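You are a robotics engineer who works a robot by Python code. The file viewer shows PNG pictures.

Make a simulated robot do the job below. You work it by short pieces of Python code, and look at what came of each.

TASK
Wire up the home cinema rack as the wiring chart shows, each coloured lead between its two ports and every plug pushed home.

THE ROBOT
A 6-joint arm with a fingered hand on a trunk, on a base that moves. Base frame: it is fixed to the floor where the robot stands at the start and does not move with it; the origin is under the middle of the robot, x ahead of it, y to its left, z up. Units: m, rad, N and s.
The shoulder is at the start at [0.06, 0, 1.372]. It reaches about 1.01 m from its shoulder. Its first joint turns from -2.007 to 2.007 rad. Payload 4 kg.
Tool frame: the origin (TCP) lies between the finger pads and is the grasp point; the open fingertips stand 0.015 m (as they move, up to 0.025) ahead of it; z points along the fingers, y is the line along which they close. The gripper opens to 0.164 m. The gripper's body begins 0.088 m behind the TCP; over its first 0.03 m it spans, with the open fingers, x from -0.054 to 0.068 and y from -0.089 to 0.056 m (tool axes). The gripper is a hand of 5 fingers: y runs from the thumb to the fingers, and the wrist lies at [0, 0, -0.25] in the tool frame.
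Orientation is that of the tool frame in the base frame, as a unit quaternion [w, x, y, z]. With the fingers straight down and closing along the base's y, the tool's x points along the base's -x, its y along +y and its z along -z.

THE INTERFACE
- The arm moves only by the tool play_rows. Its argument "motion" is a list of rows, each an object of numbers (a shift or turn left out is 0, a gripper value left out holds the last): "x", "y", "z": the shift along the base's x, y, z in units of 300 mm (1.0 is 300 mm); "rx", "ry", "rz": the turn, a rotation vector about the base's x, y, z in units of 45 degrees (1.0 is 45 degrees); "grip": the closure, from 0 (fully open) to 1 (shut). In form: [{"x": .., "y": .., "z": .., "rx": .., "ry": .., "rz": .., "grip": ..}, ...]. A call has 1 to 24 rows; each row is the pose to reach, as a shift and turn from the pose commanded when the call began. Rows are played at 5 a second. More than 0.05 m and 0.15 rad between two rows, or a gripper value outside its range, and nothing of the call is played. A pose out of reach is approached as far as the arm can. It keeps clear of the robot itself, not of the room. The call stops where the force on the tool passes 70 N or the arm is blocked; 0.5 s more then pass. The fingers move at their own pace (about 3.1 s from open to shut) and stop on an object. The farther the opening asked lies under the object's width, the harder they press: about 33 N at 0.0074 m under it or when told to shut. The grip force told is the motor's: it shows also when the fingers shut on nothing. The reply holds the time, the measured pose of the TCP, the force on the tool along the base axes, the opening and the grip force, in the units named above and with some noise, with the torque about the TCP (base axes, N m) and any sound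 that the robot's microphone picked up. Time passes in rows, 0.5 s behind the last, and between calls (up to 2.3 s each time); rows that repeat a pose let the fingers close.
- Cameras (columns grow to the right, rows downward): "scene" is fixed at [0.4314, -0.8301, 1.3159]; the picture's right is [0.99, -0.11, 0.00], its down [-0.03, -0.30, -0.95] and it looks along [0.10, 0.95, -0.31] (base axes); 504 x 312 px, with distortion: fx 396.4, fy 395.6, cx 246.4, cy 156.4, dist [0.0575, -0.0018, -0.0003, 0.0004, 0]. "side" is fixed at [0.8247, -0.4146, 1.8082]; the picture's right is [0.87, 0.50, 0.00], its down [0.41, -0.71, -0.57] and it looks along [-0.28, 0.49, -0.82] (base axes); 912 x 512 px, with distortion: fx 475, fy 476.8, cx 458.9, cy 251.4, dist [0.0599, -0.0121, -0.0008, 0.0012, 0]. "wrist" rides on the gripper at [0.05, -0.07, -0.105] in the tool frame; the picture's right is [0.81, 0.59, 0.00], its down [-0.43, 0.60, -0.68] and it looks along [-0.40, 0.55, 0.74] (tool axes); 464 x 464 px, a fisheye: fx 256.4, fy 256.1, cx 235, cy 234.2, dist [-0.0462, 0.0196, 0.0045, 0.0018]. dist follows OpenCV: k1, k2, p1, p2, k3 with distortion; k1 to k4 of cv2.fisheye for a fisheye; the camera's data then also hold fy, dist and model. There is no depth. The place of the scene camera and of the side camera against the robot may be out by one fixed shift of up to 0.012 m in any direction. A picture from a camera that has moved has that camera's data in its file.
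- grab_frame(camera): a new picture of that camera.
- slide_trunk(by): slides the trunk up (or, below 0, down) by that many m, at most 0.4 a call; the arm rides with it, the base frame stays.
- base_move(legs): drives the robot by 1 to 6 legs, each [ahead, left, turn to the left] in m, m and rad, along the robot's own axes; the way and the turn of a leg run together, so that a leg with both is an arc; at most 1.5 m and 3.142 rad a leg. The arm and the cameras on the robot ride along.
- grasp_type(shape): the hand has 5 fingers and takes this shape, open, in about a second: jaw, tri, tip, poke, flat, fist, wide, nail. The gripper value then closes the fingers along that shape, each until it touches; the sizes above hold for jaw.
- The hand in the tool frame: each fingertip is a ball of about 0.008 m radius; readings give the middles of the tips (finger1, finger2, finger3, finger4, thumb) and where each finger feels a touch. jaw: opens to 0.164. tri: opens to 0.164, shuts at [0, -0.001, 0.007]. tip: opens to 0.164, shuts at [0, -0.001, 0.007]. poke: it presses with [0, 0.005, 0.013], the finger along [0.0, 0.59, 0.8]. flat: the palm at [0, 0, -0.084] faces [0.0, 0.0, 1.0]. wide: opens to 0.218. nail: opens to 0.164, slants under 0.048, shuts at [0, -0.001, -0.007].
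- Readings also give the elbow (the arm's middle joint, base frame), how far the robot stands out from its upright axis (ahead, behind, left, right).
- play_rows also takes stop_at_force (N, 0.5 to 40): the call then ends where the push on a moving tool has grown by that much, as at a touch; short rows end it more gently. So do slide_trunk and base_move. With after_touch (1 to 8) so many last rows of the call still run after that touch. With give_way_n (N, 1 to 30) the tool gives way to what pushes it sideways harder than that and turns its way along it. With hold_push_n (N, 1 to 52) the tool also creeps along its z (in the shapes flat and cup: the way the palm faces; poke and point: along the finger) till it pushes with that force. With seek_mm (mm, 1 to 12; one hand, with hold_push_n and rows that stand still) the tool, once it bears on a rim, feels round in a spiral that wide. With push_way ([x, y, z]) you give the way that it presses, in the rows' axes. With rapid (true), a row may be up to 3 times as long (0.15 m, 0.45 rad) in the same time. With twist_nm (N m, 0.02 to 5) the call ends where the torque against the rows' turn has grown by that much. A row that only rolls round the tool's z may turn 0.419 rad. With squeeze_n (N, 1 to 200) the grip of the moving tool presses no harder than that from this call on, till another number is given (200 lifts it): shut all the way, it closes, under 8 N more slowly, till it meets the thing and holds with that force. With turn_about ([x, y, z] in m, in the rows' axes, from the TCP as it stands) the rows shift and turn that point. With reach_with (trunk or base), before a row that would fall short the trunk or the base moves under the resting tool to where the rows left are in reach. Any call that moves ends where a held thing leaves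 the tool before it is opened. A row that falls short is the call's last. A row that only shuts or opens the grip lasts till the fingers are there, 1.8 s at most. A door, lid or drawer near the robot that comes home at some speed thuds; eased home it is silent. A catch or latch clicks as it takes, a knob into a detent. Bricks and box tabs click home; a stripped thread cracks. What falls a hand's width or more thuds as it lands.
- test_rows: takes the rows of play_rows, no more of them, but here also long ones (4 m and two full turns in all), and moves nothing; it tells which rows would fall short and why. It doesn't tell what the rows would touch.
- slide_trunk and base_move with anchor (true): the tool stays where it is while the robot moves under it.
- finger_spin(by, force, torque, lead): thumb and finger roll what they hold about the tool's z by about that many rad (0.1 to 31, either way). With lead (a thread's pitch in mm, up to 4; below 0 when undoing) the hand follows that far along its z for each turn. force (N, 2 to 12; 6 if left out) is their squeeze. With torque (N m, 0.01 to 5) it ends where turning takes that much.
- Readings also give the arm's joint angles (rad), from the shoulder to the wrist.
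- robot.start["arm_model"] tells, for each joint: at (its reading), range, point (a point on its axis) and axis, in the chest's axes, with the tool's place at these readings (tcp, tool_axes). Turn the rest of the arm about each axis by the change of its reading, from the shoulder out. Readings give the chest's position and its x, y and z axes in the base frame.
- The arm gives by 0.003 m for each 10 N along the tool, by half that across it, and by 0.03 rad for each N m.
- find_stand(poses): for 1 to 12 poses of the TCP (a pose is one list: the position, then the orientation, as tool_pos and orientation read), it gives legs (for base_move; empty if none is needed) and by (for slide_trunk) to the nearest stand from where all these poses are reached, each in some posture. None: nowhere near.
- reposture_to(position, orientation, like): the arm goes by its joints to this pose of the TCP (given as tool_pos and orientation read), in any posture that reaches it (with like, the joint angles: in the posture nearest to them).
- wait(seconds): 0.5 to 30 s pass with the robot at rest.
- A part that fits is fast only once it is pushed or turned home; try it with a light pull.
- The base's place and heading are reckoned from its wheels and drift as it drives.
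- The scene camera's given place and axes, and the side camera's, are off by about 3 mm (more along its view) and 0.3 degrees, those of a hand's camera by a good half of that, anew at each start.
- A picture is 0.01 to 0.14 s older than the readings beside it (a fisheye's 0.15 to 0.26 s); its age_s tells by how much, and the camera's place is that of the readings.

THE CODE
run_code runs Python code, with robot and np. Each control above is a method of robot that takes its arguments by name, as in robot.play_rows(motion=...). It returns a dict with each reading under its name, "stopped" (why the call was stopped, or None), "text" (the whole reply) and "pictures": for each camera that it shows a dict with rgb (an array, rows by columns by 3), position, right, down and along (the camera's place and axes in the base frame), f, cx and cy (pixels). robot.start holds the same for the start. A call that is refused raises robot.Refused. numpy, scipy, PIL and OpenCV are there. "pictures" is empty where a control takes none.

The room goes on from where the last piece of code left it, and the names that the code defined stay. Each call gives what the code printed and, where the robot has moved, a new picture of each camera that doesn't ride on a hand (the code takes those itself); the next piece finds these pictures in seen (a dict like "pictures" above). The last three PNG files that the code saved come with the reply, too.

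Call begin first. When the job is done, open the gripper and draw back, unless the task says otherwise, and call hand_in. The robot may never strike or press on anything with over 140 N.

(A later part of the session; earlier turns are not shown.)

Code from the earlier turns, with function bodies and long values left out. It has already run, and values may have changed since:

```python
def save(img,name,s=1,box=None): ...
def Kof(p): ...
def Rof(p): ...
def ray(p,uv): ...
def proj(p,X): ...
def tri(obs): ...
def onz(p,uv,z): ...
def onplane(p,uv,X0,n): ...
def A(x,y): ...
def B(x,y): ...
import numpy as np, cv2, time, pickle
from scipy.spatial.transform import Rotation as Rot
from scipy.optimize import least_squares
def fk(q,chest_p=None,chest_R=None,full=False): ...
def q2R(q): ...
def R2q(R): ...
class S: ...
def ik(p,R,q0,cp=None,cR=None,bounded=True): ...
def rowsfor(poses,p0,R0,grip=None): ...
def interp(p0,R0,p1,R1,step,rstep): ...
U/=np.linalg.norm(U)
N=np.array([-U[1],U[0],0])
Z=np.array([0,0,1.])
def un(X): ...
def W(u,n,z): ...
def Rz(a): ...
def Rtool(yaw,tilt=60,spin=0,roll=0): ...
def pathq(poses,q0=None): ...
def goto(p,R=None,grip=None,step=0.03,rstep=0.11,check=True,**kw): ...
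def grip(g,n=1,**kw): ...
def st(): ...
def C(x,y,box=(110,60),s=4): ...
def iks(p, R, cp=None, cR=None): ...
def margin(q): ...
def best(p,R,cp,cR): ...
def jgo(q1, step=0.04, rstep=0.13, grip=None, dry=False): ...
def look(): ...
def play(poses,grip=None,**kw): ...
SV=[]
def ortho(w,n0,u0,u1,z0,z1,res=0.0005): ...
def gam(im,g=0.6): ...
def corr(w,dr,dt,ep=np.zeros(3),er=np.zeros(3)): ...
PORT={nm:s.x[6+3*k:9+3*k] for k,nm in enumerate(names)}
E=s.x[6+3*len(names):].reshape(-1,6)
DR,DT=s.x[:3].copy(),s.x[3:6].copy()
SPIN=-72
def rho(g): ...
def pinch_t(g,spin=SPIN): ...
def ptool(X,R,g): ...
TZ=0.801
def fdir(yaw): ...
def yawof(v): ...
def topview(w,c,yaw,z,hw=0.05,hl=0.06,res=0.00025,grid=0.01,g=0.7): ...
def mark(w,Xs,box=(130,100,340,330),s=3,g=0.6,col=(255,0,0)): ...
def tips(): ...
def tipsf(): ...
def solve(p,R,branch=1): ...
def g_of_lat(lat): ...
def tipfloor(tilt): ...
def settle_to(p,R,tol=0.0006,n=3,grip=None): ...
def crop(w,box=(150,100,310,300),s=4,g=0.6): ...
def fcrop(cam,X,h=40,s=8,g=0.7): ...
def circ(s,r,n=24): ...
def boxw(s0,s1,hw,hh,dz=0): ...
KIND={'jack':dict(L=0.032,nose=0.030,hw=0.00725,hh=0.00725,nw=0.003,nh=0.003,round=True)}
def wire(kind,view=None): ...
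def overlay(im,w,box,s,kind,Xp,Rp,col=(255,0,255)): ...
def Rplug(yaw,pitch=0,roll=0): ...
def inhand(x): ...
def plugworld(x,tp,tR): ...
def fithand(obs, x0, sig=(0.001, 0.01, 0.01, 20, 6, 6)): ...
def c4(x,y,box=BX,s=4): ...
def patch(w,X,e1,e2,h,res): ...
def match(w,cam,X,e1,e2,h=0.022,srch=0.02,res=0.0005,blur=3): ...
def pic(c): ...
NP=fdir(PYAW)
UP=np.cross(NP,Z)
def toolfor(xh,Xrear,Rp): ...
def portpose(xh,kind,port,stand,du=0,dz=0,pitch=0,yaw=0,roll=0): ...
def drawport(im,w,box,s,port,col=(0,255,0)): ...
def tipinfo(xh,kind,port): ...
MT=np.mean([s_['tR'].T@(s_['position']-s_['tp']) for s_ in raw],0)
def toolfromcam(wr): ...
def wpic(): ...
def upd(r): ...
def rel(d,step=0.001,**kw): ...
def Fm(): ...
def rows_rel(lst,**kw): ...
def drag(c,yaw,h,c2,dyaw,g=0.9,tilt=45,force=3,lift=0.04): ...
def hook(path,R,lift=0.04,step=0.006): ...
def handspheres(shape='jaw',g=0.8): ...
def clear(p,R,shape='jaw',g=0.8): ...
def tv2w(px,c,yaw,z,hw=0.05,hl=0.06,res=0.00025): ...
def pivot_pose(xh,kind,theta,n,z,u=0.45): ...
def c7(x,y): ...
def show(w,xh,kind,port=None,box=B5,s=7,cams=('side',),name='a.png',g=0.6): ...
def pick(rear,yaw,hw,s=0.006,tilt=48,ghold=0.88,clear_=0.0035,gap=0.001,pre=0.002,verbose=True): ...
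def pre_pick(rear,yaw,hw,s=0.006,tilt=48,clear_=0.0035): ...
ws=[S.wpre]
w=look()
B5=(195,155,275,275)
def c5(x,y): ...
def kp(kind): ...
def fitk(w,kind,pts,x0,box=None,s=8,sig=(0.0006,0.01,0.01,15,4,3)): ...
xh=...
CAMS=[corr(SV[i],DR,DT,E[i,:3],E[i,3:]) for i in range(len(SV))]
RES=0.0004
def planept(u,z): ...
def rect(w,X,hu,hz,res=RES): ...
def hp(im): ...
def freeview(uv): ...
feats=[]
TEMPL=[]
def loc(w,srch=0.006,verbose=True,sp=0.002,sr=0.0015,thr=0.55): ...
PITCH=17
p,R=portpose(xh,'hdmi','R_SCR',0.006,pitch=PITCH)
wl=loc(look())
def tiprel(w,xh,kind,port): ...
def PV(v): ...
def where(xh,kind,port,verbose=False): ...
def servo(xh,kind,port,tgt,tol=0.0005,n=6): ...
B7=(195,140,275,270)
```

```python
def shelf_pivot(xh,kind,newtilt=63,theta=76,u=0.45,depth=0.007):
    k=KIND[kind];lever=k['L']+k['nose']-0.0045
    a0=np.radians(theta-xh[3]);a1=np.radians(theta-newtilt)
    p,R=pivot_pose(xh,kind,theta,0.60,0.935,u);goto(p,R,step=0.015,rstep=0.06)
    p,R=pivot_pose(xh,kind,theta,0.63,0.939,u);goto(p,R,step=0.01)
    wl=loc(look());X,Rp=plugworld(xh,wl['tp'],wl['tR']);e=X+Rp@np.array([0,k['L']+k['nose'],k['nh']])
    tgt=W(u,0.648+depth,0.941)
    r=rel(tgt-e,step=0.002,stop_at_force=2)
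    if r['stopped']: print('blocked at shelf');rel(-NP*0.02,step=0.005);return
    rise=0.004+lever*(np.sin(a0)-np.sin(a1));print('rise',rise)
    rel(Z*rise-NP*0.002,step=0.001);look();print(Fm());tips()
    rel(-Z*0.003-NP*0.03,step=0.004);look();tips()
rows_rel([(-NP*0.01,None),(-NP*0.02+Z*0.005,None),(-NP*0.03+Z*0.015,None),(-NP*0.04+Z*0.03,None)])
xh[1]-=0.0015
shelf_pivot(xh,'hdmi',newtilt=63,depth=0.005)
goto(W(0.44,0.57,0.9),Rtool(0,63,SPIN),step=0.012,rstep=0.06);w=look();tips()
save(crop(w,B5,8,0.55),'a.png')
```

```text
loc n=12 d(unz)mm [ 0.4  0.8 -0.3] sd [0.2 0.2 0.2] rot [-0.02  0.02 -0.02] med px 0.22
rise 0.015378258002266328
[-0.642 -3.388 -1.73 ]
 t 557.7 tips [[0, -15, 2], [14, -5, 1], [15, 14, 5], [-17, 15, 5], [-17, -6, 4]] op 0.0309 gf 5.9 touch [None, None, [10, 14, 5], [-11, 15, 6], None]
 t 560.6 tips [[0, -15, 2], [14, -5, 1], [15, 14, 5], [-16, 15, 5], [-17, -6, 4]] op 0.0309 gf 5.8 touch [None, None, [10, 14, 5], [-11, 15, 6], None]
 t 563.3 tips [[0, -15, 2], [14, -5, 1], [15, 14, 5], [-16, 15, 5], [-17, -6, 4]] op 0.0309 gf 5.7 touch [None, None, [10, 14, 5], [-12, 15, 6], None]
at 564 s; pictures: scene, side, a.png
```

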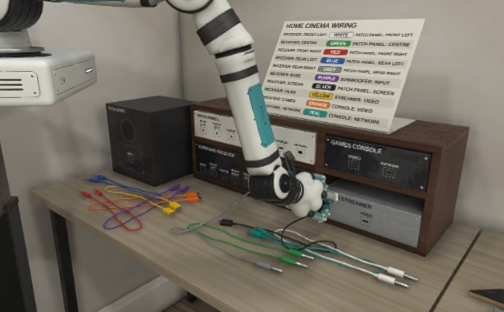

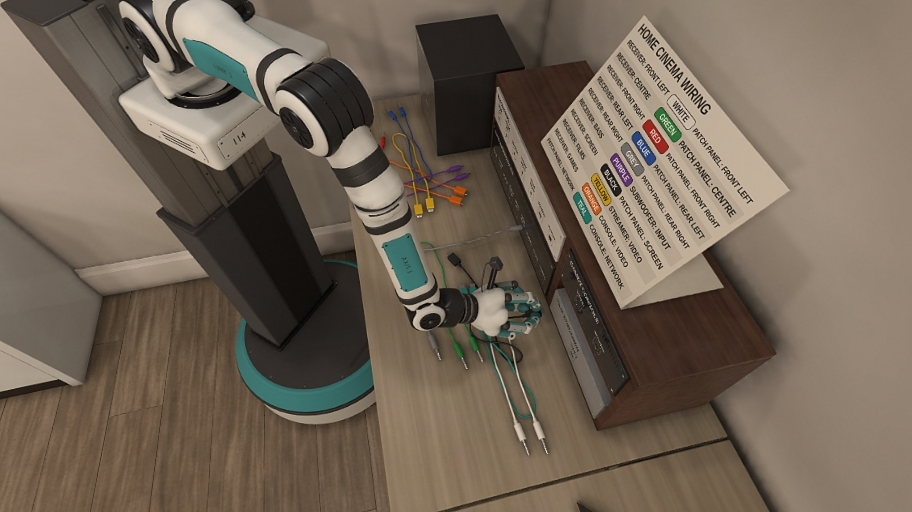

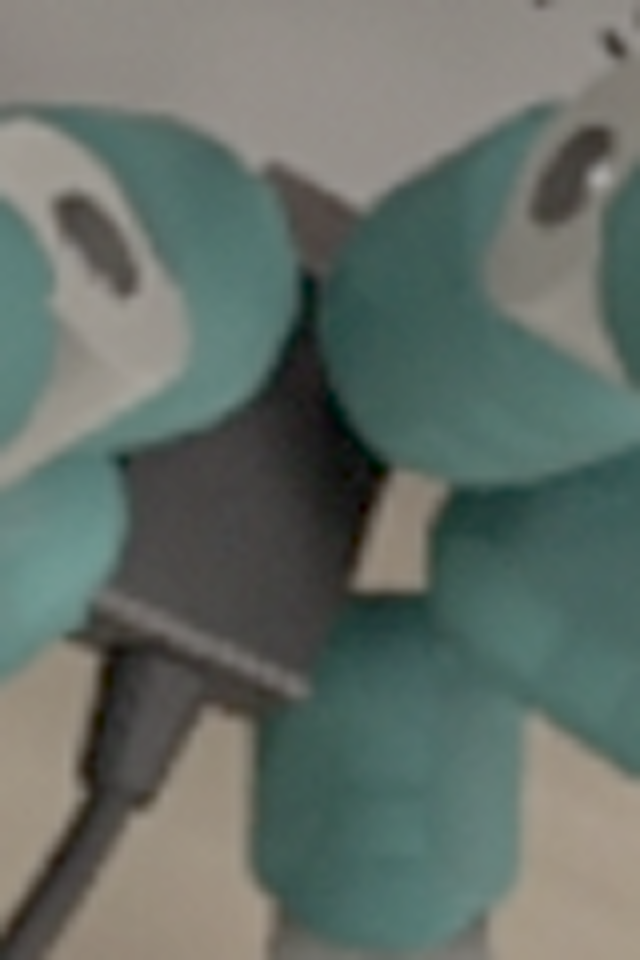

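```python
xh=fitk(w,'hdmi',dict(nTL=(275,162),nfront=(358,213),sh=(312,276),rtop=(105,603),rtop_=(300,692),rbot=(75,641,.7),rbot_=(240,714,.7),right=(386,475),right_=(356,585),boot=(113,792)),[-0.0005,0.018,0.001,62,3,0])
show(w,xh,'hdmi',None,box=B5,s=5,cams=(),name='b.png')
def to_port(xh,kind,port,g=0.87,shape='jaw'):
    p,R=portpose(xh,kind,port,0.05,dz=0.015);goto(p,R,step=0.015,rstep=0.06)
    p,R=portpose(xh,kind,port,-KIND[kind]['nose']);print('clear at home',{k:float(v) for k,v in clear(p,R,shape,g).items()})
    p,R=portpose(xh,kind,port,0.008);goto(p,R,step=0.008)
def probe(xh,kind,port,offs,depth=0.002,force=2):
    for i,(du,dz) in enumerate(offs):
        if i: rows_rel([(-NP*0.0025,None)]*2)
        servo(xh,kind,port,(du,-0.0025,dz),tol=0.0004)
        r=rel(NP*(0.0035+depth),step=0.0007,stop_at_force=force)
        e=where(xh,kind,port);print('  probe',np.round(e*1000,1),np.round(Fm(),1))
        if e[1]>depth*0.6: return True
    return False
to_port(xh,'hdmi','R_SCR')
ok=probe(xh,'hdmi','R_SCR',[(0,0),(-0.0003,0.001),(0.0003,-0.001)]);tips()
show(S.wl,xh,'hdmi','R_SCR',box=B7,s=6,cams=())
```

```text
fit [-0.6 18.4  2. ] [57.6  0.5 -1.8] sd [0.4 0.7 0.9 1.  0.6 2.4] res [-0.5 -0.2  0.4 -0.   0.1 -1.4  0.  -1.  -0.8  1.   1.3 -1.2 -0.2  0.   0.1 -0.3 -0.6 -0.6]
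clear at home {'rack': -0.0028, 'sub': 0.3053, 'table': 0.0353, 'wall': 0.622}
servo 3 [-0.4 -3.1 -0.1]
STOPPED: stopped in row 8: the force on the tool changed by as much as was asked; the commanded pose now lies on the row's line, as far along as the tool got
  probe [ 0.2 -0.3 -0. ] [ 0.2 -0.5 -0.4]
servo 2 [-0.1 -2.1  0.6]
STOPPED: stopped in row 6: the force on the tool changed by as much as was asked; the commanded pose now lies on the row's line, as far along as the tool got
  probe [-0.6 -0.6  0.9] [ 0.7 -0.5 -0.4]
servo 3 [ 0.  -1.8 -1. ]
STOPPED: stopped in row 5: the force on the tool changed by as much as was asked; the commanded pose now lies on the row's line, as far along as the tool got
  probe [-0.1 -0.9 -1.6] [ 0.3 -0.5  0.2]
 t 596.0 tips [[0, -15, 2], [14, -5, 1], [16, 13, 4], [-16, 15, 5], [-17, -6, 4]] op 0.0309 gf 6.0 touch [None, None, [9, 13, 4], [-11, 15, 5], None]
at 596 s; pictures: scene, side, b.png, a.png
```

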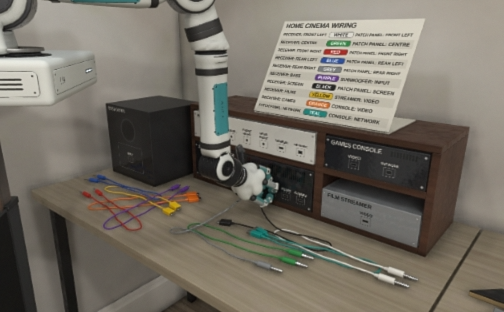

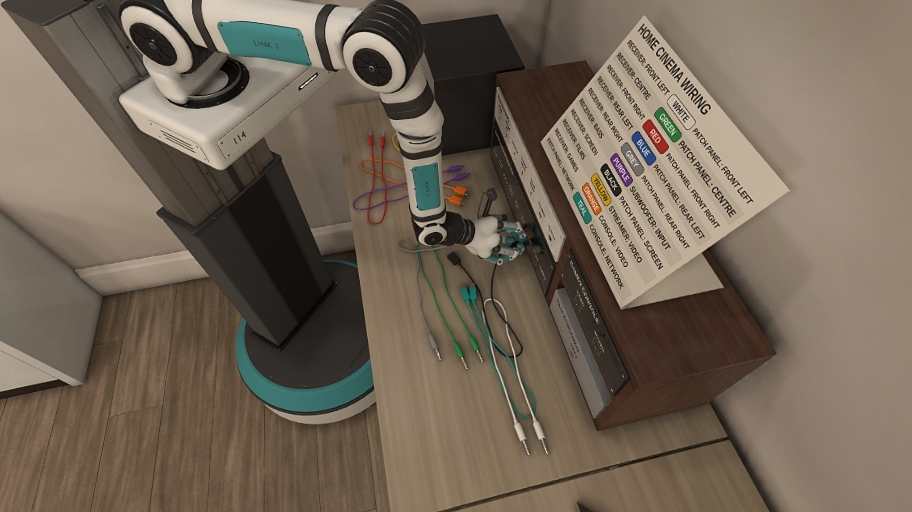

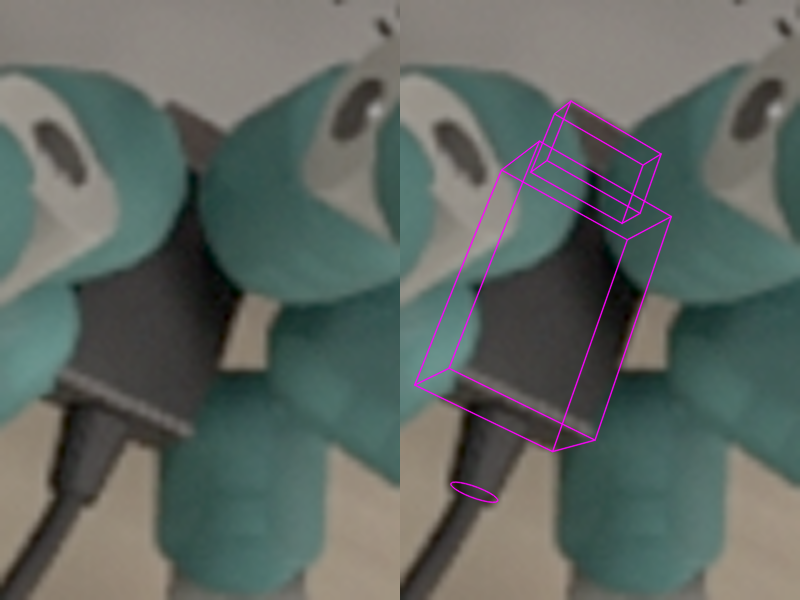

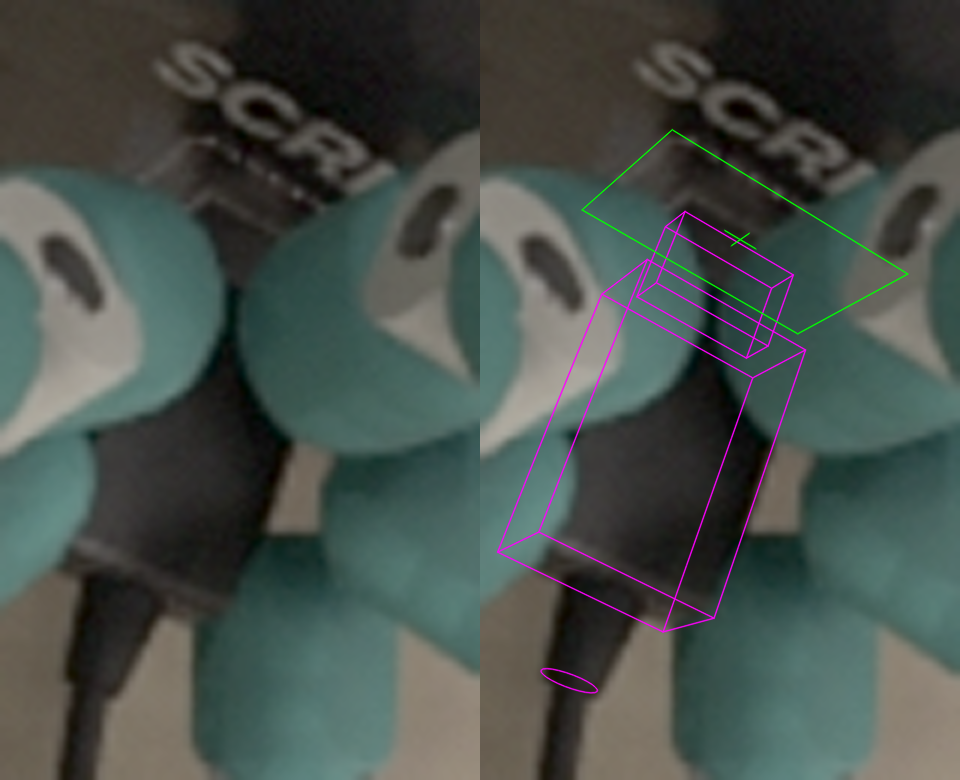

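```python
rows_rel([(-NP*0.0025,None)]*2)
servo(xh,'hdmi','R_SCR',(0,-0.0025,0),tol=0.0003)
for k in range(5):
    rows_rel([(NP*0.001,None),(NP*0.002,None),(NP*0.002,None)])
    e=where(xh,'hdmi','R_SCR');print(np.round(e*1000,1),np.round(Fm(),1),np.round(un(np.array(S.r['moment'])),2))
    if Fm()[1]<-5.5: break
tips()
show(S.wl,xh,'hdmi','R_SCR',box=(205,150,265,220),s=10,cams=(),g=0.45)
```

```text
servo 5 [ 0.1 -2.6 -0.4]
[ 1.6 -0.6  0.3] [-0.4 -1.7 -0.2] [-0.03 -0.04  0.02]
[ 1.1  0.2 -1.1] [ 0.2 -2.8 -0.2] [-0.02  0.02  0.01]
[ 0.9  1.8 -1.6] [ 0.5 -5.7  0.2] [-0.06  0.01  0.01]
 t 614.6 tips [[0, -15, 2], [14, -5, 1], [16, 13, 4], [-16, 16, 5], [-17, -6, 4]] op 0.031 gf 6.3 touch [None, None, [9, 13, 4], [-11, 15, 6], None]
at 615 s; pictures: scene, side, a.png
```

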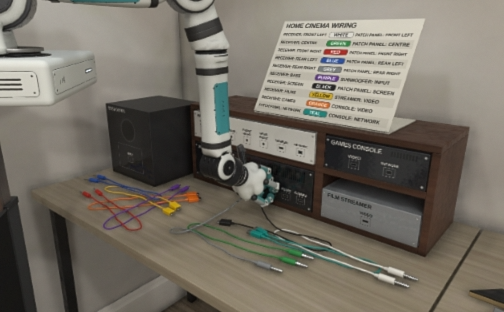

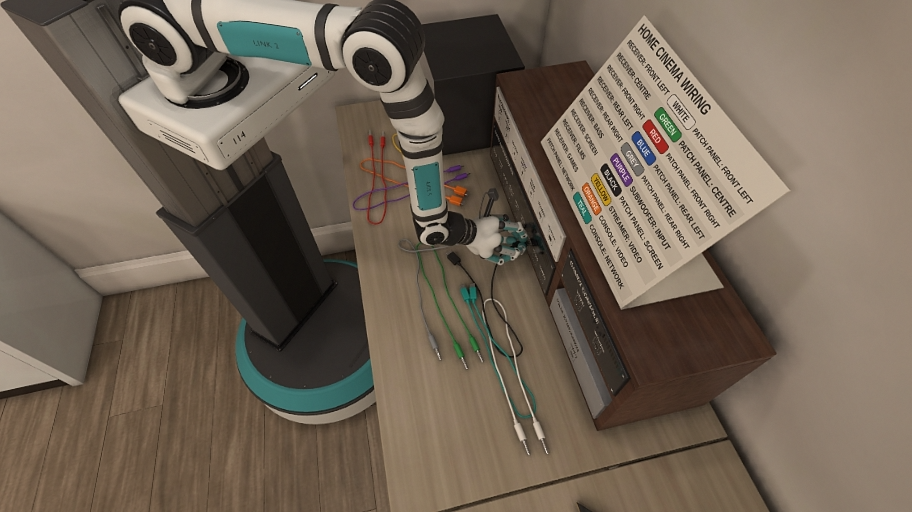

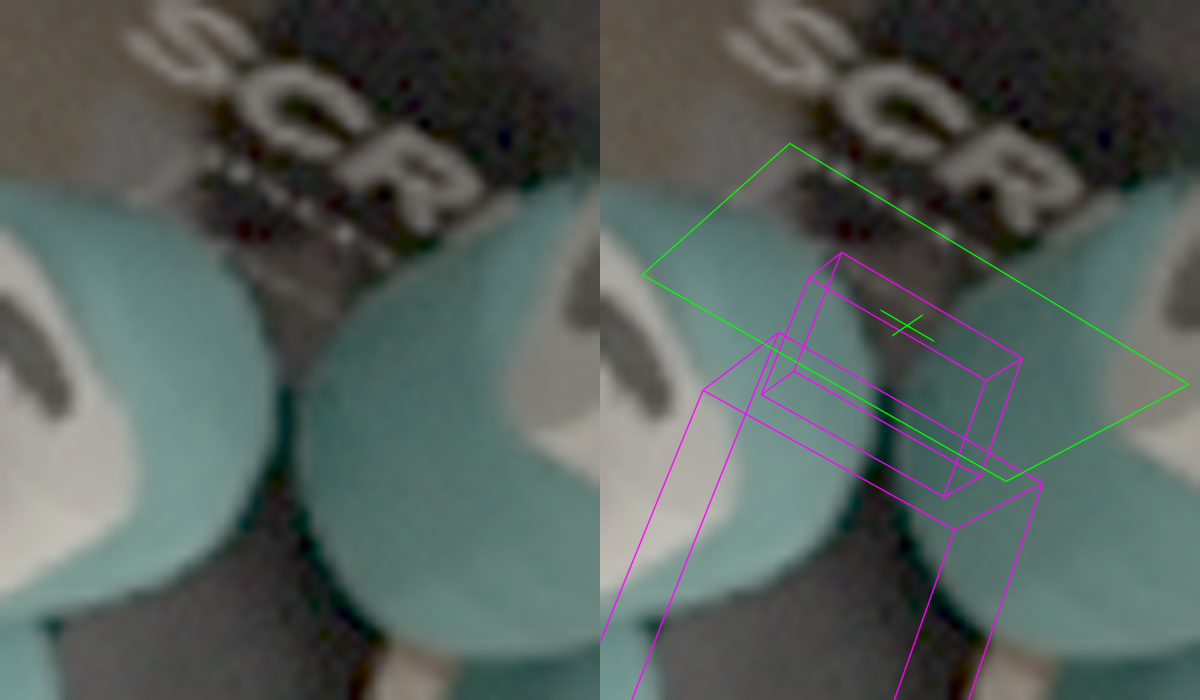

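```python
def slip(wref,w_,xh,kind,h=9,k=14):
    X,R=plugworld(xh,wref['tp'],wref['tR']);c=np.round(proj(wref,X+R@np.array([0,-0.004,0]))).astype(int)
    g=lambda a:cv2.resize(np.log(cv2.cvtColor(a['rgb'],cv2.COLOR_RGB2GRAY).astype(np.float32)+15),None,fx=4,fy=4,interpolation=cv2.INTER_CUBIC)
    A_,B_=g(wref),g(w_);x,y=c*4;H=h*4;Kk=k*4
    m=cv2.matchTemplate(B_[y-H-Kk:y+H+Kk,x-H-Kk:x+H+Kk],A_[y-H:y+H,x-H:x+H],cv2.TM_CCOEFF_NORMED);_,v,_,(a,b)=cv2.minMaxLoc(m)
    d=np.array([a-Kk,b-Kk])/4;ax=(proj(wref,X+R[:,1]*0.001)-proj(wref,X))
    return 'slip %.1f mm (side %.1f px, ncc %.2f)'%(d@ax/(ax@ax),np.cross(ax/np.linalg.norm(ax),d),v)
wref=w
for k in range(6):
    r=rows_rel([(NP*0.001,None),(NP*0.002,None),(NP*0.002,None)])
    e=where(xh,'hdmi','R_SCR');print(np.round(e*1000,1),np.round(Fm(),1),slip(wref,S.w,xh,'hdmi'),S.r['opening'])
    if Fm()[1]<-12 or 'heard' in r: break
tips()
show(S.wl,xh,'hdmi','R_SCR',box=B7,s=6,cams=('side',))
```

```text
[ 0.6  4.7 -1. ] [-0.5 -2.1  0.1] slip -3.4 mm (side 2.9 px, ncc 0.91) 0.0309
[ 0.8  6.3 -1.1] [ 0.2 -4.3  0.1] slip -5.0 mm (side 3.3 px, ncc 0.92) 0.031
[ 0.8  7.3 -0.4] [ 0.1 -4.1 -0. ] slip -5.9 mm (side 3.6 px, ncc 0.91) 0.031
[ 0.8 10.6  0.3] [ 0.1 -3.8 -0. ] slip -8.0 mm (side 4.4 px, ncc 0.78) 0.0309
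[ 0.7 12.4  0.3] [-0.5 -4.8  0.4] slip -8.0 mm (side 4.4 px, ncc 0.64) 0.031
[ 0.5 13.7 -0. ] [-0.  -6.8  0.9] slip -8.0 mm (side 4.1 px, ncc 0.60) 0.031
 t 627.6 tips [[-1, -14, 2], [14, -5, 1], [15, 12, 4], [-16, 16, 5], [-17, -6, 4]] op 0.031 gf 5.9 touch [[0, -38, -2], None, [11, 13, 7], [-11, 15, 10], None]
at 628 s; pictures: scene, side, a.png
```

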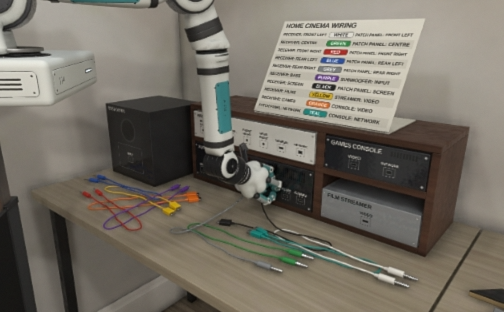

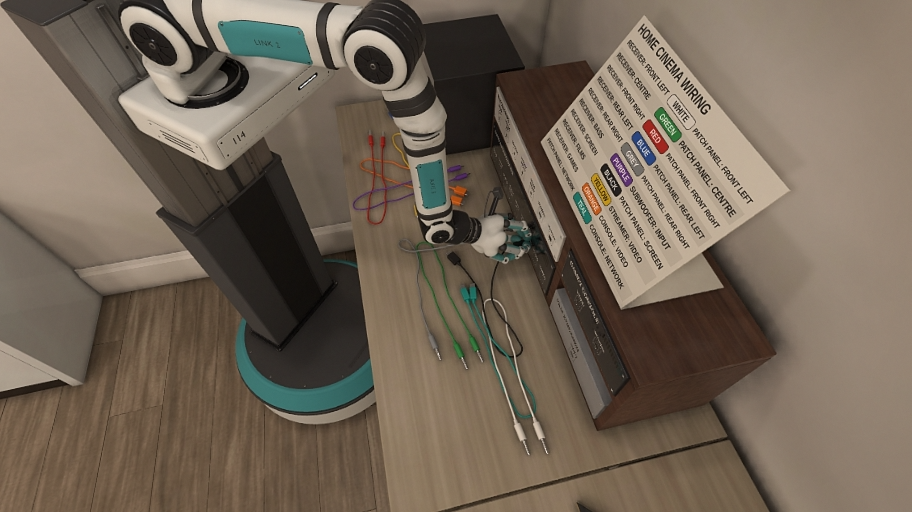

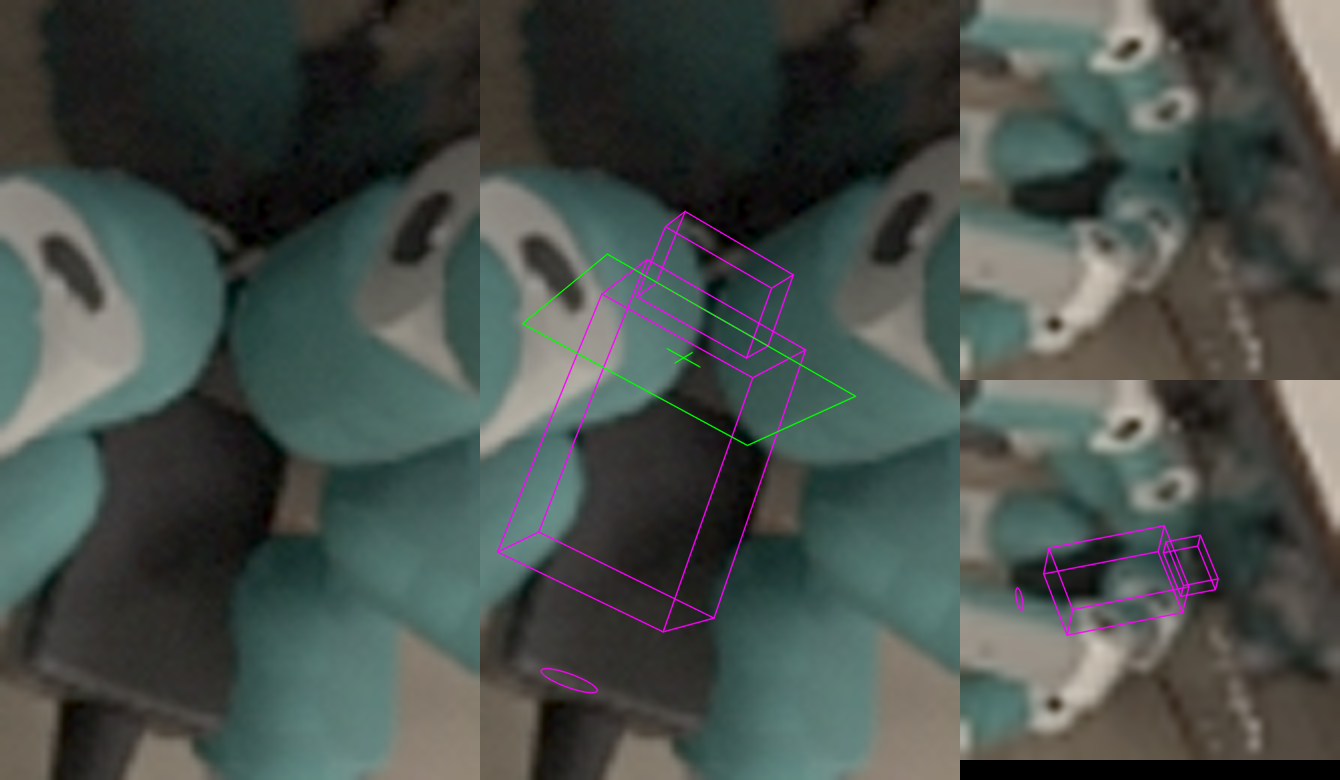

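```python
w=S.wl
B8=(190,175,270,295)
save(crop(w,B8,8,0.45),'a.png')
xh2=fitk(w,'hdmi',dict(rtop=(42,660),rtop_=(215,724),sh=(195,396),sh_=(250,415),right=(283,460),right_=(268,530),left=(50,640,.8)),[-0.0005,0.024,-0.008,57,0,0],box=B7,s=6)
print(tiprel(w,xh2,'hdmi','R_SCR')*1000)
```

```text
fit [ -0.3  19.5 -13. ] [65.   5.4  0.1] sd [0.6 1.4 1.6 1.9 0.8 1.9] res [-0.   0.1  1.  -1.   0.3 -0.5  0.5  0.3 -0.5 -0.5  0.5  1.3  0. ]
[-2.5496  0.0772  2.2121]
at 628 s; pictures: a.png
```

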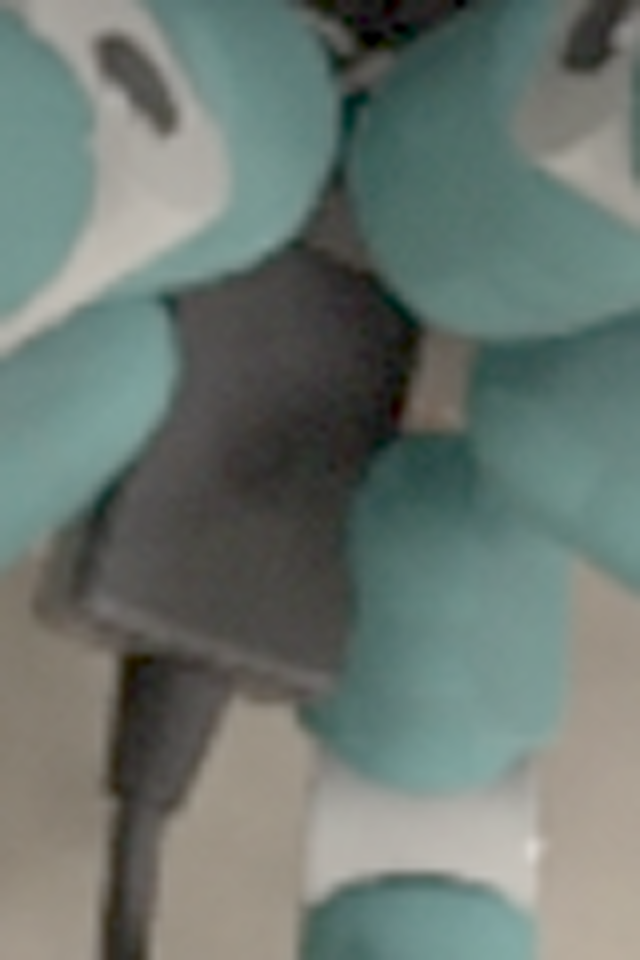

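```python
rel(-NP*0.015,step=0.004);tips()
R=Rtool(0,70,-50);campos=W(0.262,0.585,1.028);p=campos-R@MT;print(clear(p,R,g=0.87),un(p))
goto(p-N*0.02,R,step=0.012,rstep=0.06);goto(p,R,step=0.006);wl=loc(look());tips()
def rectc(w,X,hu,hz,res):
    a=np.arange(-hu,hu,res);b=-np.arange(-hz,hz,res);aa,bb=np.meshgrid(a,b);Pp=X+aa[...,None]*UP+bb[...,None]*Z
    uv=proj(w,Pp.reshape(-1,3)).reshape(aa.shape+(2,)).astype(np.float32)
    im=gam(cv2.remap(w['rgb'],uv[...,0],uv[...,1],cv2.INTER_CUBIC),0.6)
    for t in np.arange(-0.02,0.0201,0.002):
        cv2.circle(im,(int(round((t+hu)/res)),3),1,(255,0,0),-1);cv2.circle(im,(3,int(round((t+hz)/res))),1,(255,0,0),-1)
    return im
save(np.hstack([rectc(wl,PORT['P_SCR'],0.016,0.014,0.00006),rectc(CAMS[22],PORT['P_SCR'],0.016,0.014,0.00006),cv2.resize(gam(wl['rgb']),(467,467))]),'a.png')
```

```text
t 631.3 tips [[-1, -15, 3], [14, -5, 1], [15, 12, 4], [-15, 14, 5], [-17, -6, 4]] op 0.0303 gf 6.3 touch [None, None, [11, 13, 8], [-11, 15, 9], None]
{'rack': np.float64(-0.0343), 'sub': np.float64(0.3713), 'table': np.float64(0.0688), 'wall': np.float64(0.687)} [0.2825 0.6543 0.9136]
time: 635.1
tool_pos: [0.6485, 0.2266, 0.9109]
orientation: [-0.382, 0.822, 0.019, 0.422]
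force: [-55.8, -31.8, -0.6]
moment: [0.13, -0.36, 0.35]
opening: 0.0217
grip_force: 0.1
shape: jaw
fingertips: [[0.0121, -0.003, 0.0032], [0.0107, 0.0154, 0.0053], [-0.01, 0.0152, 0.007], [-0.018, -0.0063, 0.0071], [-0.0001, -0.0128, 0.003]]
touch: [[0.0091, -0.0067, 0.012], [0.0125, 0.0109, 0.0148], -, -, [0.0035, -0.0122, 0.0115]]
joint angles: [-0.161, 1.391, 0.0, 1.663, -0.62, -1.134, 2.339]
elbow: [0.4116, 0.0543, 1.3956]
joints allow a turn about the tool's z of: [0.524, -5.236]
trunk travel left (down, up): [-0.9, 0.09]
robot x, y, heading: [-0.0017, -0.0024, -0.003]
stands out: [0.679, 0.309, 0.308, 0.308]
chest position: [-0.0057, -0.0042, 1.3717]
chest axes: [[1.0, -0.0004, 0.0041], [0.0004, 1.0, 0.0023], [-0.0041, -0.0023, 1.0]]
Traceback (most recent call last):
  File "code64", line 4, in <module>
    goto(p-N*0.02,R,step=0.012,rstep=0.06);goto(p,R,step=0.006);wl=loc(look());tips()
                                           ~~~~^^^^^^^^^^^^^^^^
  File "code12", line 10, in play
    print(r['text']);raise RuntimeError('fell short')
                     ^^^^^^^^^^^^^^^^^^^^^^^^^^^^^^^^
RuntimeError: fell short
at 635 s; pictures: scene, side
```

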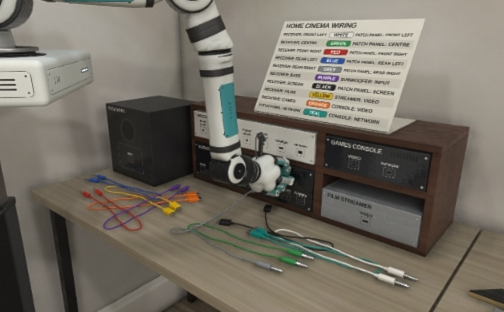

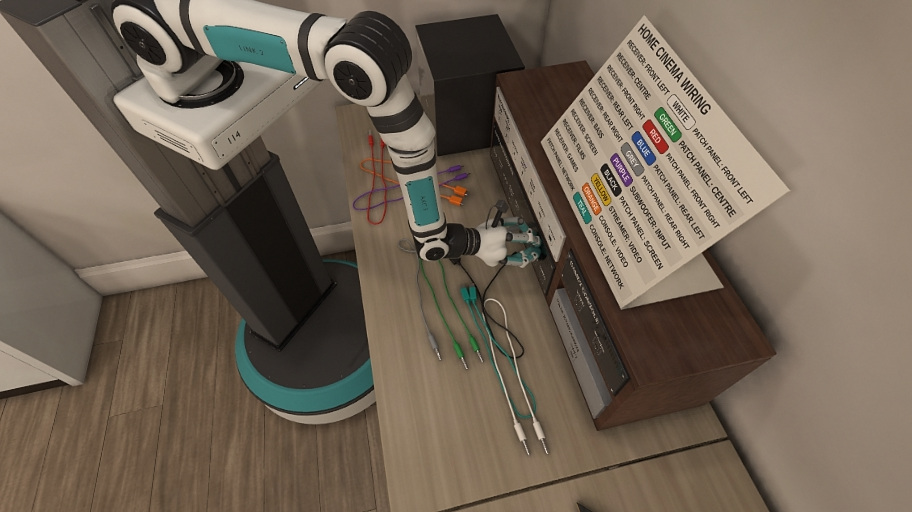

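```python
rows_rel([(-NP*0.015,None),(-NP*0.03,None),(-NP*0.045,None),(-NP*0.06,None),(-NP*0.07,None)]);look();st()
def handstate(grip=None):
    r=S.r
    if r['shape']=='poke': return [('poke',1)]
    g=1-r['opening']/0.164
    if r['grip_force']>3: return [('curl',g)] if r['grip_force']>20 else [('jaw',min(1,g+0.06))]
    return [('jaw',g)]+([('jaw',grip)] if grip is not None else [])
def goto(p,R=None,grip=None,step=0.03,rstep=0.11,check=True,minc=0.004,**kw):
    R=S.R if R is None else R;p=np.array(p,float)
    poses=interp(S.p,S.R,p,R,step,rstep)
    if 'stop_at_force' not in kw:
        for sh,g in handstate(grip):
            c0=clear(S.p,S.R,sh,g)
            for pp,RR in poses:
                c=clear(pp,RR,sh,g)
                for k in c:
                    if c[k]<min(minc if k!='table' else 0.0,c0[k]-0.0005): raise RuntimeError('clearance %s %.4f at %s'%(k,c[k],un(pp)))
    if check and len(poses)>2:
        qs,e=pathq(poses)
        if e>0.004: raise RuntimeError('path not reachable %.3f %s'%(e,qs[-1]))
    return play(poses,grip,**kw)
wl=loc(look())
R=Rtool(0,48,-50);campos=W(0.262,0.588,1.035);p=campos-R@MT;print(clear(p,R,g=0.87),un(p))
goto(p,R,step=0.012,rstep=0.06);wl=loc(look())
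def rectc(w,X,hu,hz,res):
    a=np.arange(-hu,hu,res);b=-np.arange(-hz,hz,res);aa,bb=np.meshgrid(a,b);Pp=X+aa[...,None]*UP+bb[...,None]*Z
    uv=proj(w,Pp.reshape(-1,3)).reshape(aa.shape+(2,)).astype(np.float32)
    im=gam(cv2.remap(w['rgb'],uv[...,0],uv[...,1],cv2.INTER_CUBIC),0.6)
    for t in np.arange(-0.02,0.0201,0.002):
        cv2.circle(im,(int(round((t+hu)/res)),3),1,(255,0,0),-1);cv2.circle(im,(3,int(round((t+hz)/res))),1,(255,0,0),-1)
    return im
save(np.hstack([rectc(wl,PORT['P_SCR'],0.016,0.014,0.00006),rectc(CAMS[22],PORT['P_SCR'],0.016,0.014,0.00006),cv2.resize(gam(wl['rgb']),(467,467))]),'a.png')
```

```text
t 637.1 unz [0.2867 0.5899 0.9187] F [-0.3122  0.2518 -0.06  ] open 0.0201 gf 0.0 q [-0.089  1.354  0.     1.785 -0.651 -1.223  2.265]
loc n=16 d(unz)mm [ 0.1 -0.3  0.7] sd [0.2 0.3 0.2] rot [-0.07  0.   -0.04] med px 0.29
{'rack': np.float64(0.0062), 'sub': np.float64(0.3713), 'table': np.float64(0.0756), 'wall': np.float64(0.687)} [0.2825 0.6094 0.903 ]
loc n=4 d(unz)mm [ 1.3  0.6 -0.3] sd [0.4 0.3 0.3] rot [ 0.   -0.01 -0.01] med px 0.14
at 640 s; pictures: scene, side, a.png
```

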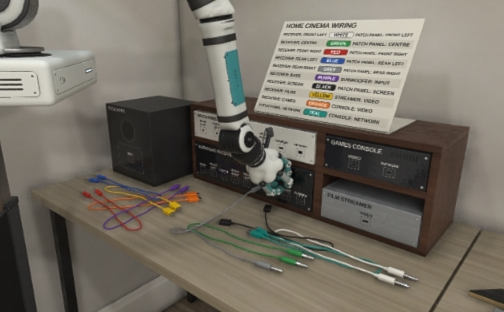

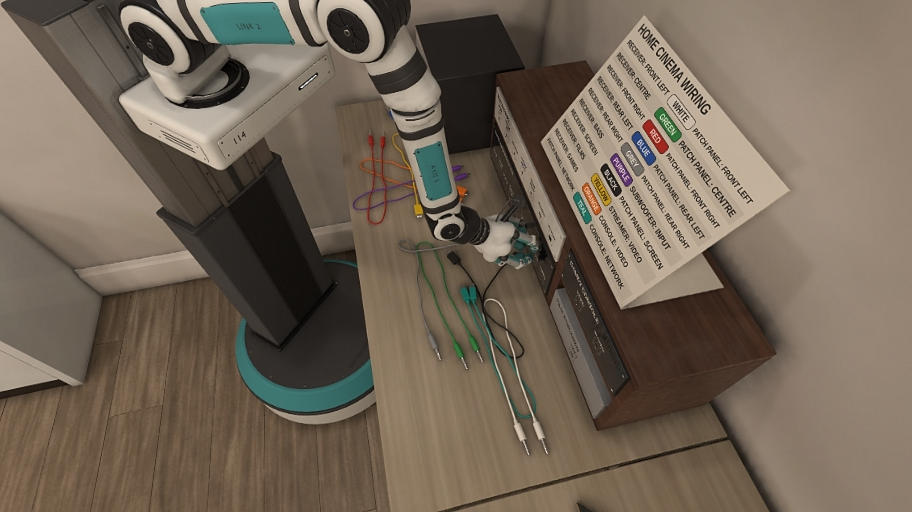

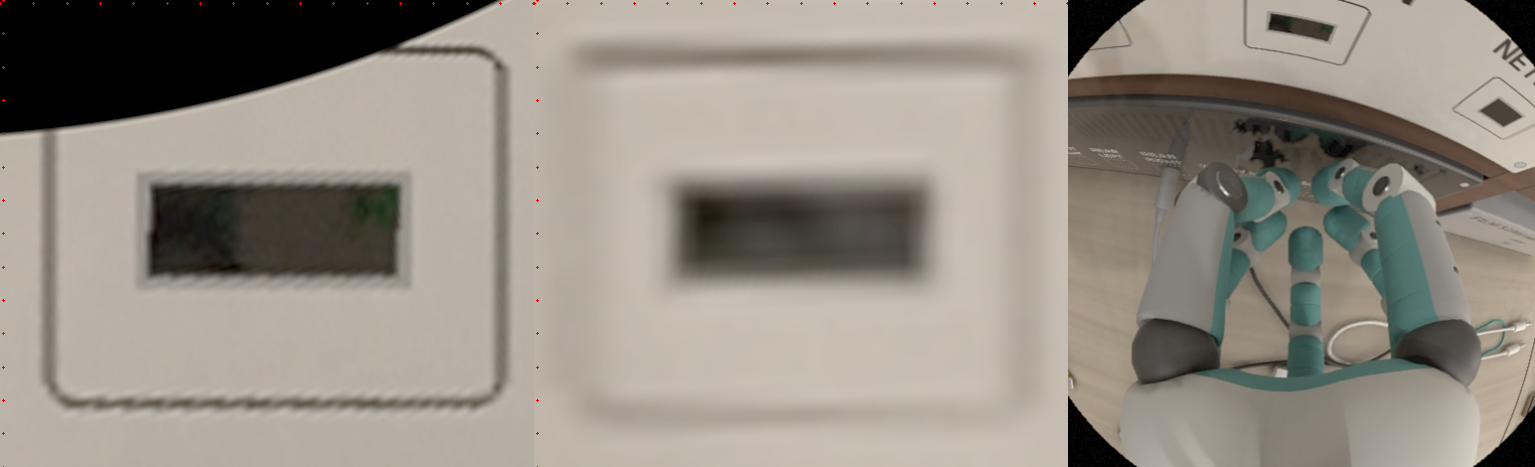

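```python
KIND['hdmi'].update(nw=0.0068,nh=0.0022)
goto(W(0.26,0.53,0.9),Rtool(10,45,SPIN),step=0.015);grip(0.3,2,squeeze_n=6);w=look()
TV=dict(c=W(0.25,0.58,0),yaw=0,z=0.811,hw=0.08,hl=0.06,res=0.00025)
save(topview(w,**TV),'a.png')
```

```text
at 644 s; pictures: scene, side, a.png
```

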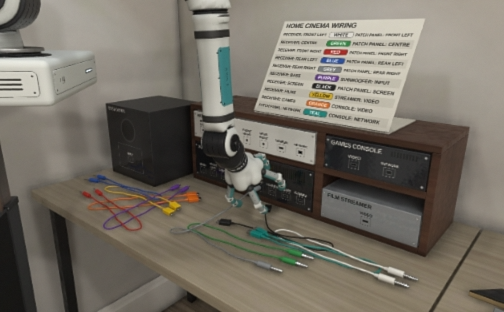

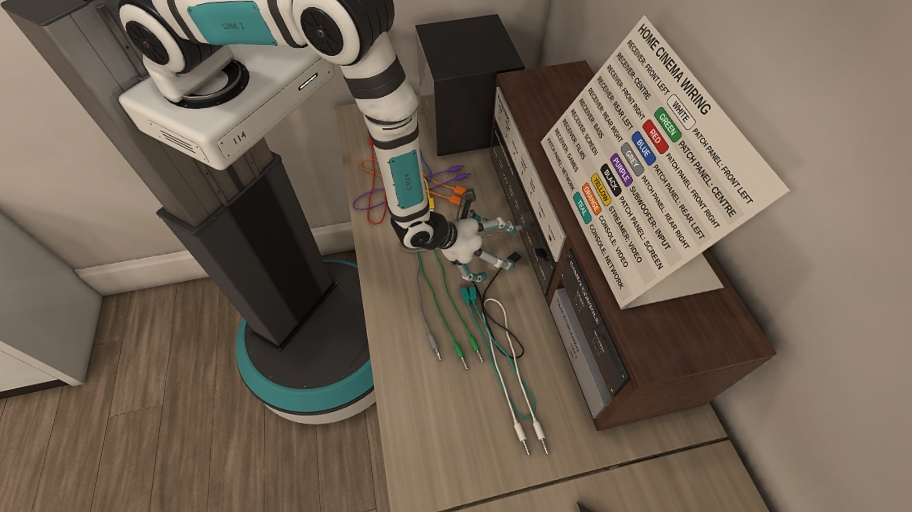

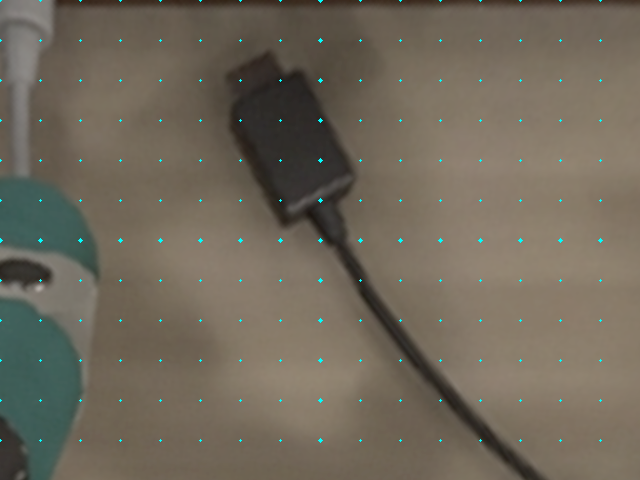

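```python
rear=tv2w((320,192),**TV);fr=tv2w((267,88),**TV);yaw=yawof(fr-rear);print(un(rear),yaw)
for tilt in [46,50]:
  for cl in [0.0035,0.002]:
    R=Rtool(yaw,tilt,SPIN);G=rear+fdir(yaw)*0.005;G[2]=tipfloor(tilt);g0=g_of_lat(0.0175+cl)
    print(tilt,cl,clear(ptool(G,R,g0),R,g=g0)['rack'])
```

```text
[0.25  0.592 0.811] 27.004090702759854
46 0.0035 -0.0047
46 0.002 -0.0022
50 0.0035 -0.0027
50 0.002 -0.0
at 644 s; pictures: none, as the robot has not moved
```

```python
def close_on(R,g0,hw,gend=None,sq=6):
    gc=g_of_lat(hw+0.0063);gend=min(1,gc+0.11) if gend is None else gend
    rows_rel([(Z*0.0005,g0)]*2,squeeze_n=sq);gp=g0
    for g in np.linspace(g0,gc,4)[1:]:
        d=-R@(pinch_t(g)-pinch_t(gp));gp=g;rows_rel([(d,g)]*3)
    rows_rel([(-Z*0.001,gc+0.03)]*3+[(-Z*0.001,gend)]*3);S.g=gend
    look();tips()
def overview(c,yaw,z=0.811,tilt=45,back=0.0,h=0.085,g=0.3,hw=0.05,hl=0.05,res=0.0002,name='a.png',tvyaw=None):
    global TV
    R=Rtool(yaw,tilt,SPIN);f=fdir(yaw);p=np.array([c[0],c[1],TZ+h])-f*(back+0.012)+np.cross(f,Z)*0.012
    goto(p,R,grip=g,step=0.025,rstep=0.1);grip(g,1);w=look()
    TV=dict(c=np.array(c),yaw=yaw if tvyaw is None else tvyaw,z=z,hw=hw,hl=hl,res=res);save(topview(w,**TV),name);return w
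R,g0,e=pre_pick(rear,yaw,0.0035,s=-0.009,tilt=46,clear_=0.003)
close_on(R,g0,0.0032)
rel(-fdir(yaw)*0.022+U*0.003,step=0.004);tips()
rows_rel([(Z*0.002,0.78)]*4);rel(Z*0.04,step=0.01)
w=overview(rear-fdir(yaw)*0.01,yaw,back=0.012)
```

```text
{'rack': 0.0188, 'sub': 0.3382, 'table': 0.0003, 'wall': 0.655} margin 0.69
Traceback (most recent call last):
  File "code68", line 14, in <module>
    R,g0,e=pre_pick(rear,yaw,0.0035,s=-0.009,tilt=46,clear_=0.003)
           ~~~~~~~~^^^^^^^^^^^^^^^^^^^^^^^^^^^^^^^^^^^^^^^^^^^^^^^
  File "code53", line 7, in pre_pick
    goto(ptool(G+Z*0.03,R,g0),R,grip=g0);grip(g0,2)
    ~~~~^^^^^^^^^^^^^^^^^^^^^^^^^^^^^^^^
  File "code65", line 18, in goto
    if c[k]<min(minc if k!='table' else 0.0,c0[k]-0.0005): raise RuntimeError('clearance %s %.4f at %s'%(k,c[k],un(pp)))
                                                           ^^^^^^^^^^^^^^^^^^^^^^^^^^^^^^^^^^^^^^^^^^^^^^^^^^^^^^^^^^^^^
RuntimeError: clearance rack -0.0048 at [0.2499 0.5922 0.8583]
at 644 s; pictures: none, as the robot has not moved
```

```python
def pre_pick(rear,yaw,hw,s=0.006,tilt=47,clear_=0.0035,h=0.03):
    R=Rtool(yaw,tilt,SPIN);f=fdir(yaw);G=rear+f*s;G[2]=tipfloor(tilt)
    g0=g_of_lat(hw+0.008+clear_)
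    c=clear(ptool(G,R,g0),R,g=g0);q=iks(ptool(G,R,g0),R)[1];print('clr',min(c['rack'],c['sub'],c['wall']),'margin',round(margin(q),2))
    assert min(c['rack'],c['sub'],c['wall'])>0.002
    grip(g0,1,squeeze_n=6);grip(g0,1)
    goto(ptool(G+Z*h,R,g0),R,grip=g0,minc=0.001)
    goto(ptool(G+Z*0.007,R,g0),R,step=0.006,minc=0.001)
    r=goto(ptool(G-Z*0.004,R,g0),R,step=0.001,stop_at_force=1.5,check=False)
    S.wpre=look()
    e=S.p+S.R@pinch_t(g0)-G;print('touch err',np.round(np.array([e@np.cross(f,Z),e@f,e[2]])*1000,1),r.get('touch') is not None)
    return R,g0,e
_play=play
def play(poses,grip=None,**kw):
    for i in range(0,len(poses),24):
        ch=poses[i:i+24]
        r=upd(robot.play_rows(motion=rowsfor(ch,S.p,S.R,grip),**kw))
        if r['stopped']:
            if 'as much as was asked' not in r['stopped']: print('STOPPED:',r['stopped'])
            return r
        if 'out of reach' in r['text'] or (not kw and (np.linalg.norm(S.p-ch[-1][0])>0.012 or Rot.from_matrix(S.R@ch[-1][1].T).magnitude()>0.06)):
            print([l for l in r['text'].split('\n') if l.startswith(('out of','force','joint a'))]);raise RuntimeError('fell short')
    return r
R,g0,e=pre_pick(rear,yaw,0.0035,s=-0.009,tilt=46,clear_=0.003)
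close_on(R,g0,0.0032)
rel(-fdir(yaw)*0.022+U*0.003,step=0.004);tips()
rows_rel([(Z*0.002,0.78)]*4);rel(Z*0.04,step=0.01)
w=overview(rear-fdir(yaw)*0.01,yaw,back=0.012)
```

```text
clr 0.0188 margin 0.69
touch err [-0.2 -1.1 -0. ] True
 t 658.5 tips [[-1, -11, 4], [9, -3, 5], [8, 8, 6], [-7, 8, 6], [-12, -4, 6]] op 0.0106 gf 0.1 touch None
STOPPED: stopped in row 3: the held thing left the tool; the commanded pose is now the measured one
 t 659.5 tips [[-2, -9, 11], [7, -4, 11], [7, 7, 12], [-7, 8, 11], [-10, -3, 12]] op 0.0001 gf 5.3 touch None
at 664 s; pictures: scene, side, a.png
```

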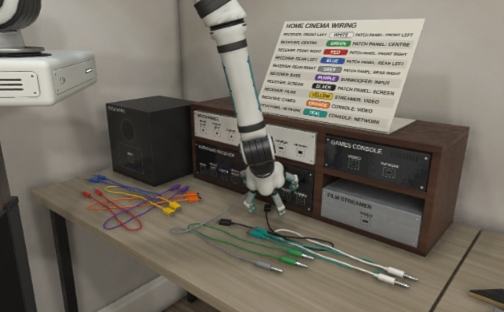

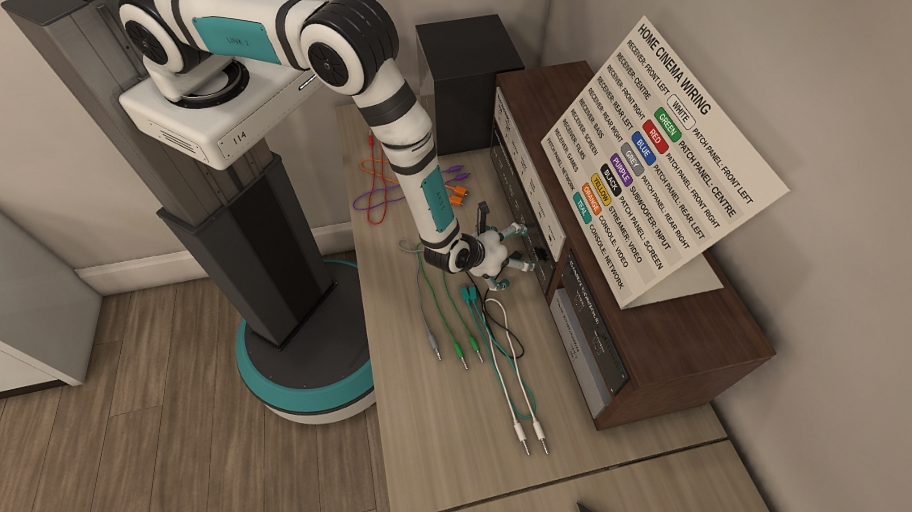

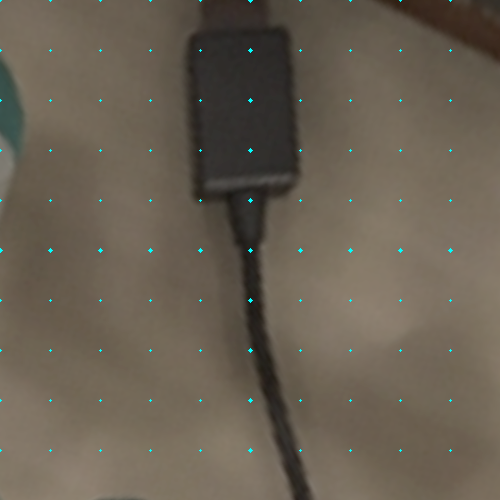

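```python
def dohook(path,yaw=-22,tilt=31,spin=-18):
    c=path[0];u=float(np.clip(c@U,-0.02,0.6))
    if S.r['shape']!='poke':
        goto(W(u,min(0.5,c@N),0.93),Rtool(yaw+12,38,-45));upd(robot.grasp_type(shape='poke'))
    R=Rtool(yaw,tilt,spin);goto(np.array([c[0],c[1],0.875])-N*0.02,R)
    hook(path,R)
def backtojaw(u,n=0.5,yaw=0):
    goto(W(u,n,0.93),Rtool(yaw,45,-72));upd(robot.grasp_type(shape='jaw'))
dohook([W(0.268,0.588,0),W(0.262,0.577,0),W(0.252,0.548,0)])
backtojaw(0.26)
w=overview(W(0.225,0.57,0),45)
```

```text
down at [0.2679 0.5875 0.8086] [None, None, None, None, [-0.0054, 0.0002, 0.0148]]
end [-1.1308 -0.036   0.8   ]
Traceback (most recent call last):
  File "code70", line 12, in <module>
    w=overview(W(0.225,0.57,0),45)
  File "code68", line 12, in overview
    goto(p,R,grip=g,step=0.025,rstep=0.1);grip(g,1);w=look()
    ~~~~^^^^^^^^^^^^^^^^^^^^^^^^^^^^^^^^^
  File "code65", line 18, in goto
    if c[k]<min(minc if k!='table' else 0.0,c0[k]-0.0005): raise RuntimeError('clearance %s %.4f at %s'%(k,c[k],un(pp)))
                                                           ^^^^^^^^^^^^^^^^^^^^^^^^^^^^^^^^^^^^^^^^^^^^^^^^^^^^^^^^^^^^^
RuntimeError: clearance rack 0.0005 at [0.2441 0.561  0.8912]
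at 683 s; pictures: scene, side
```

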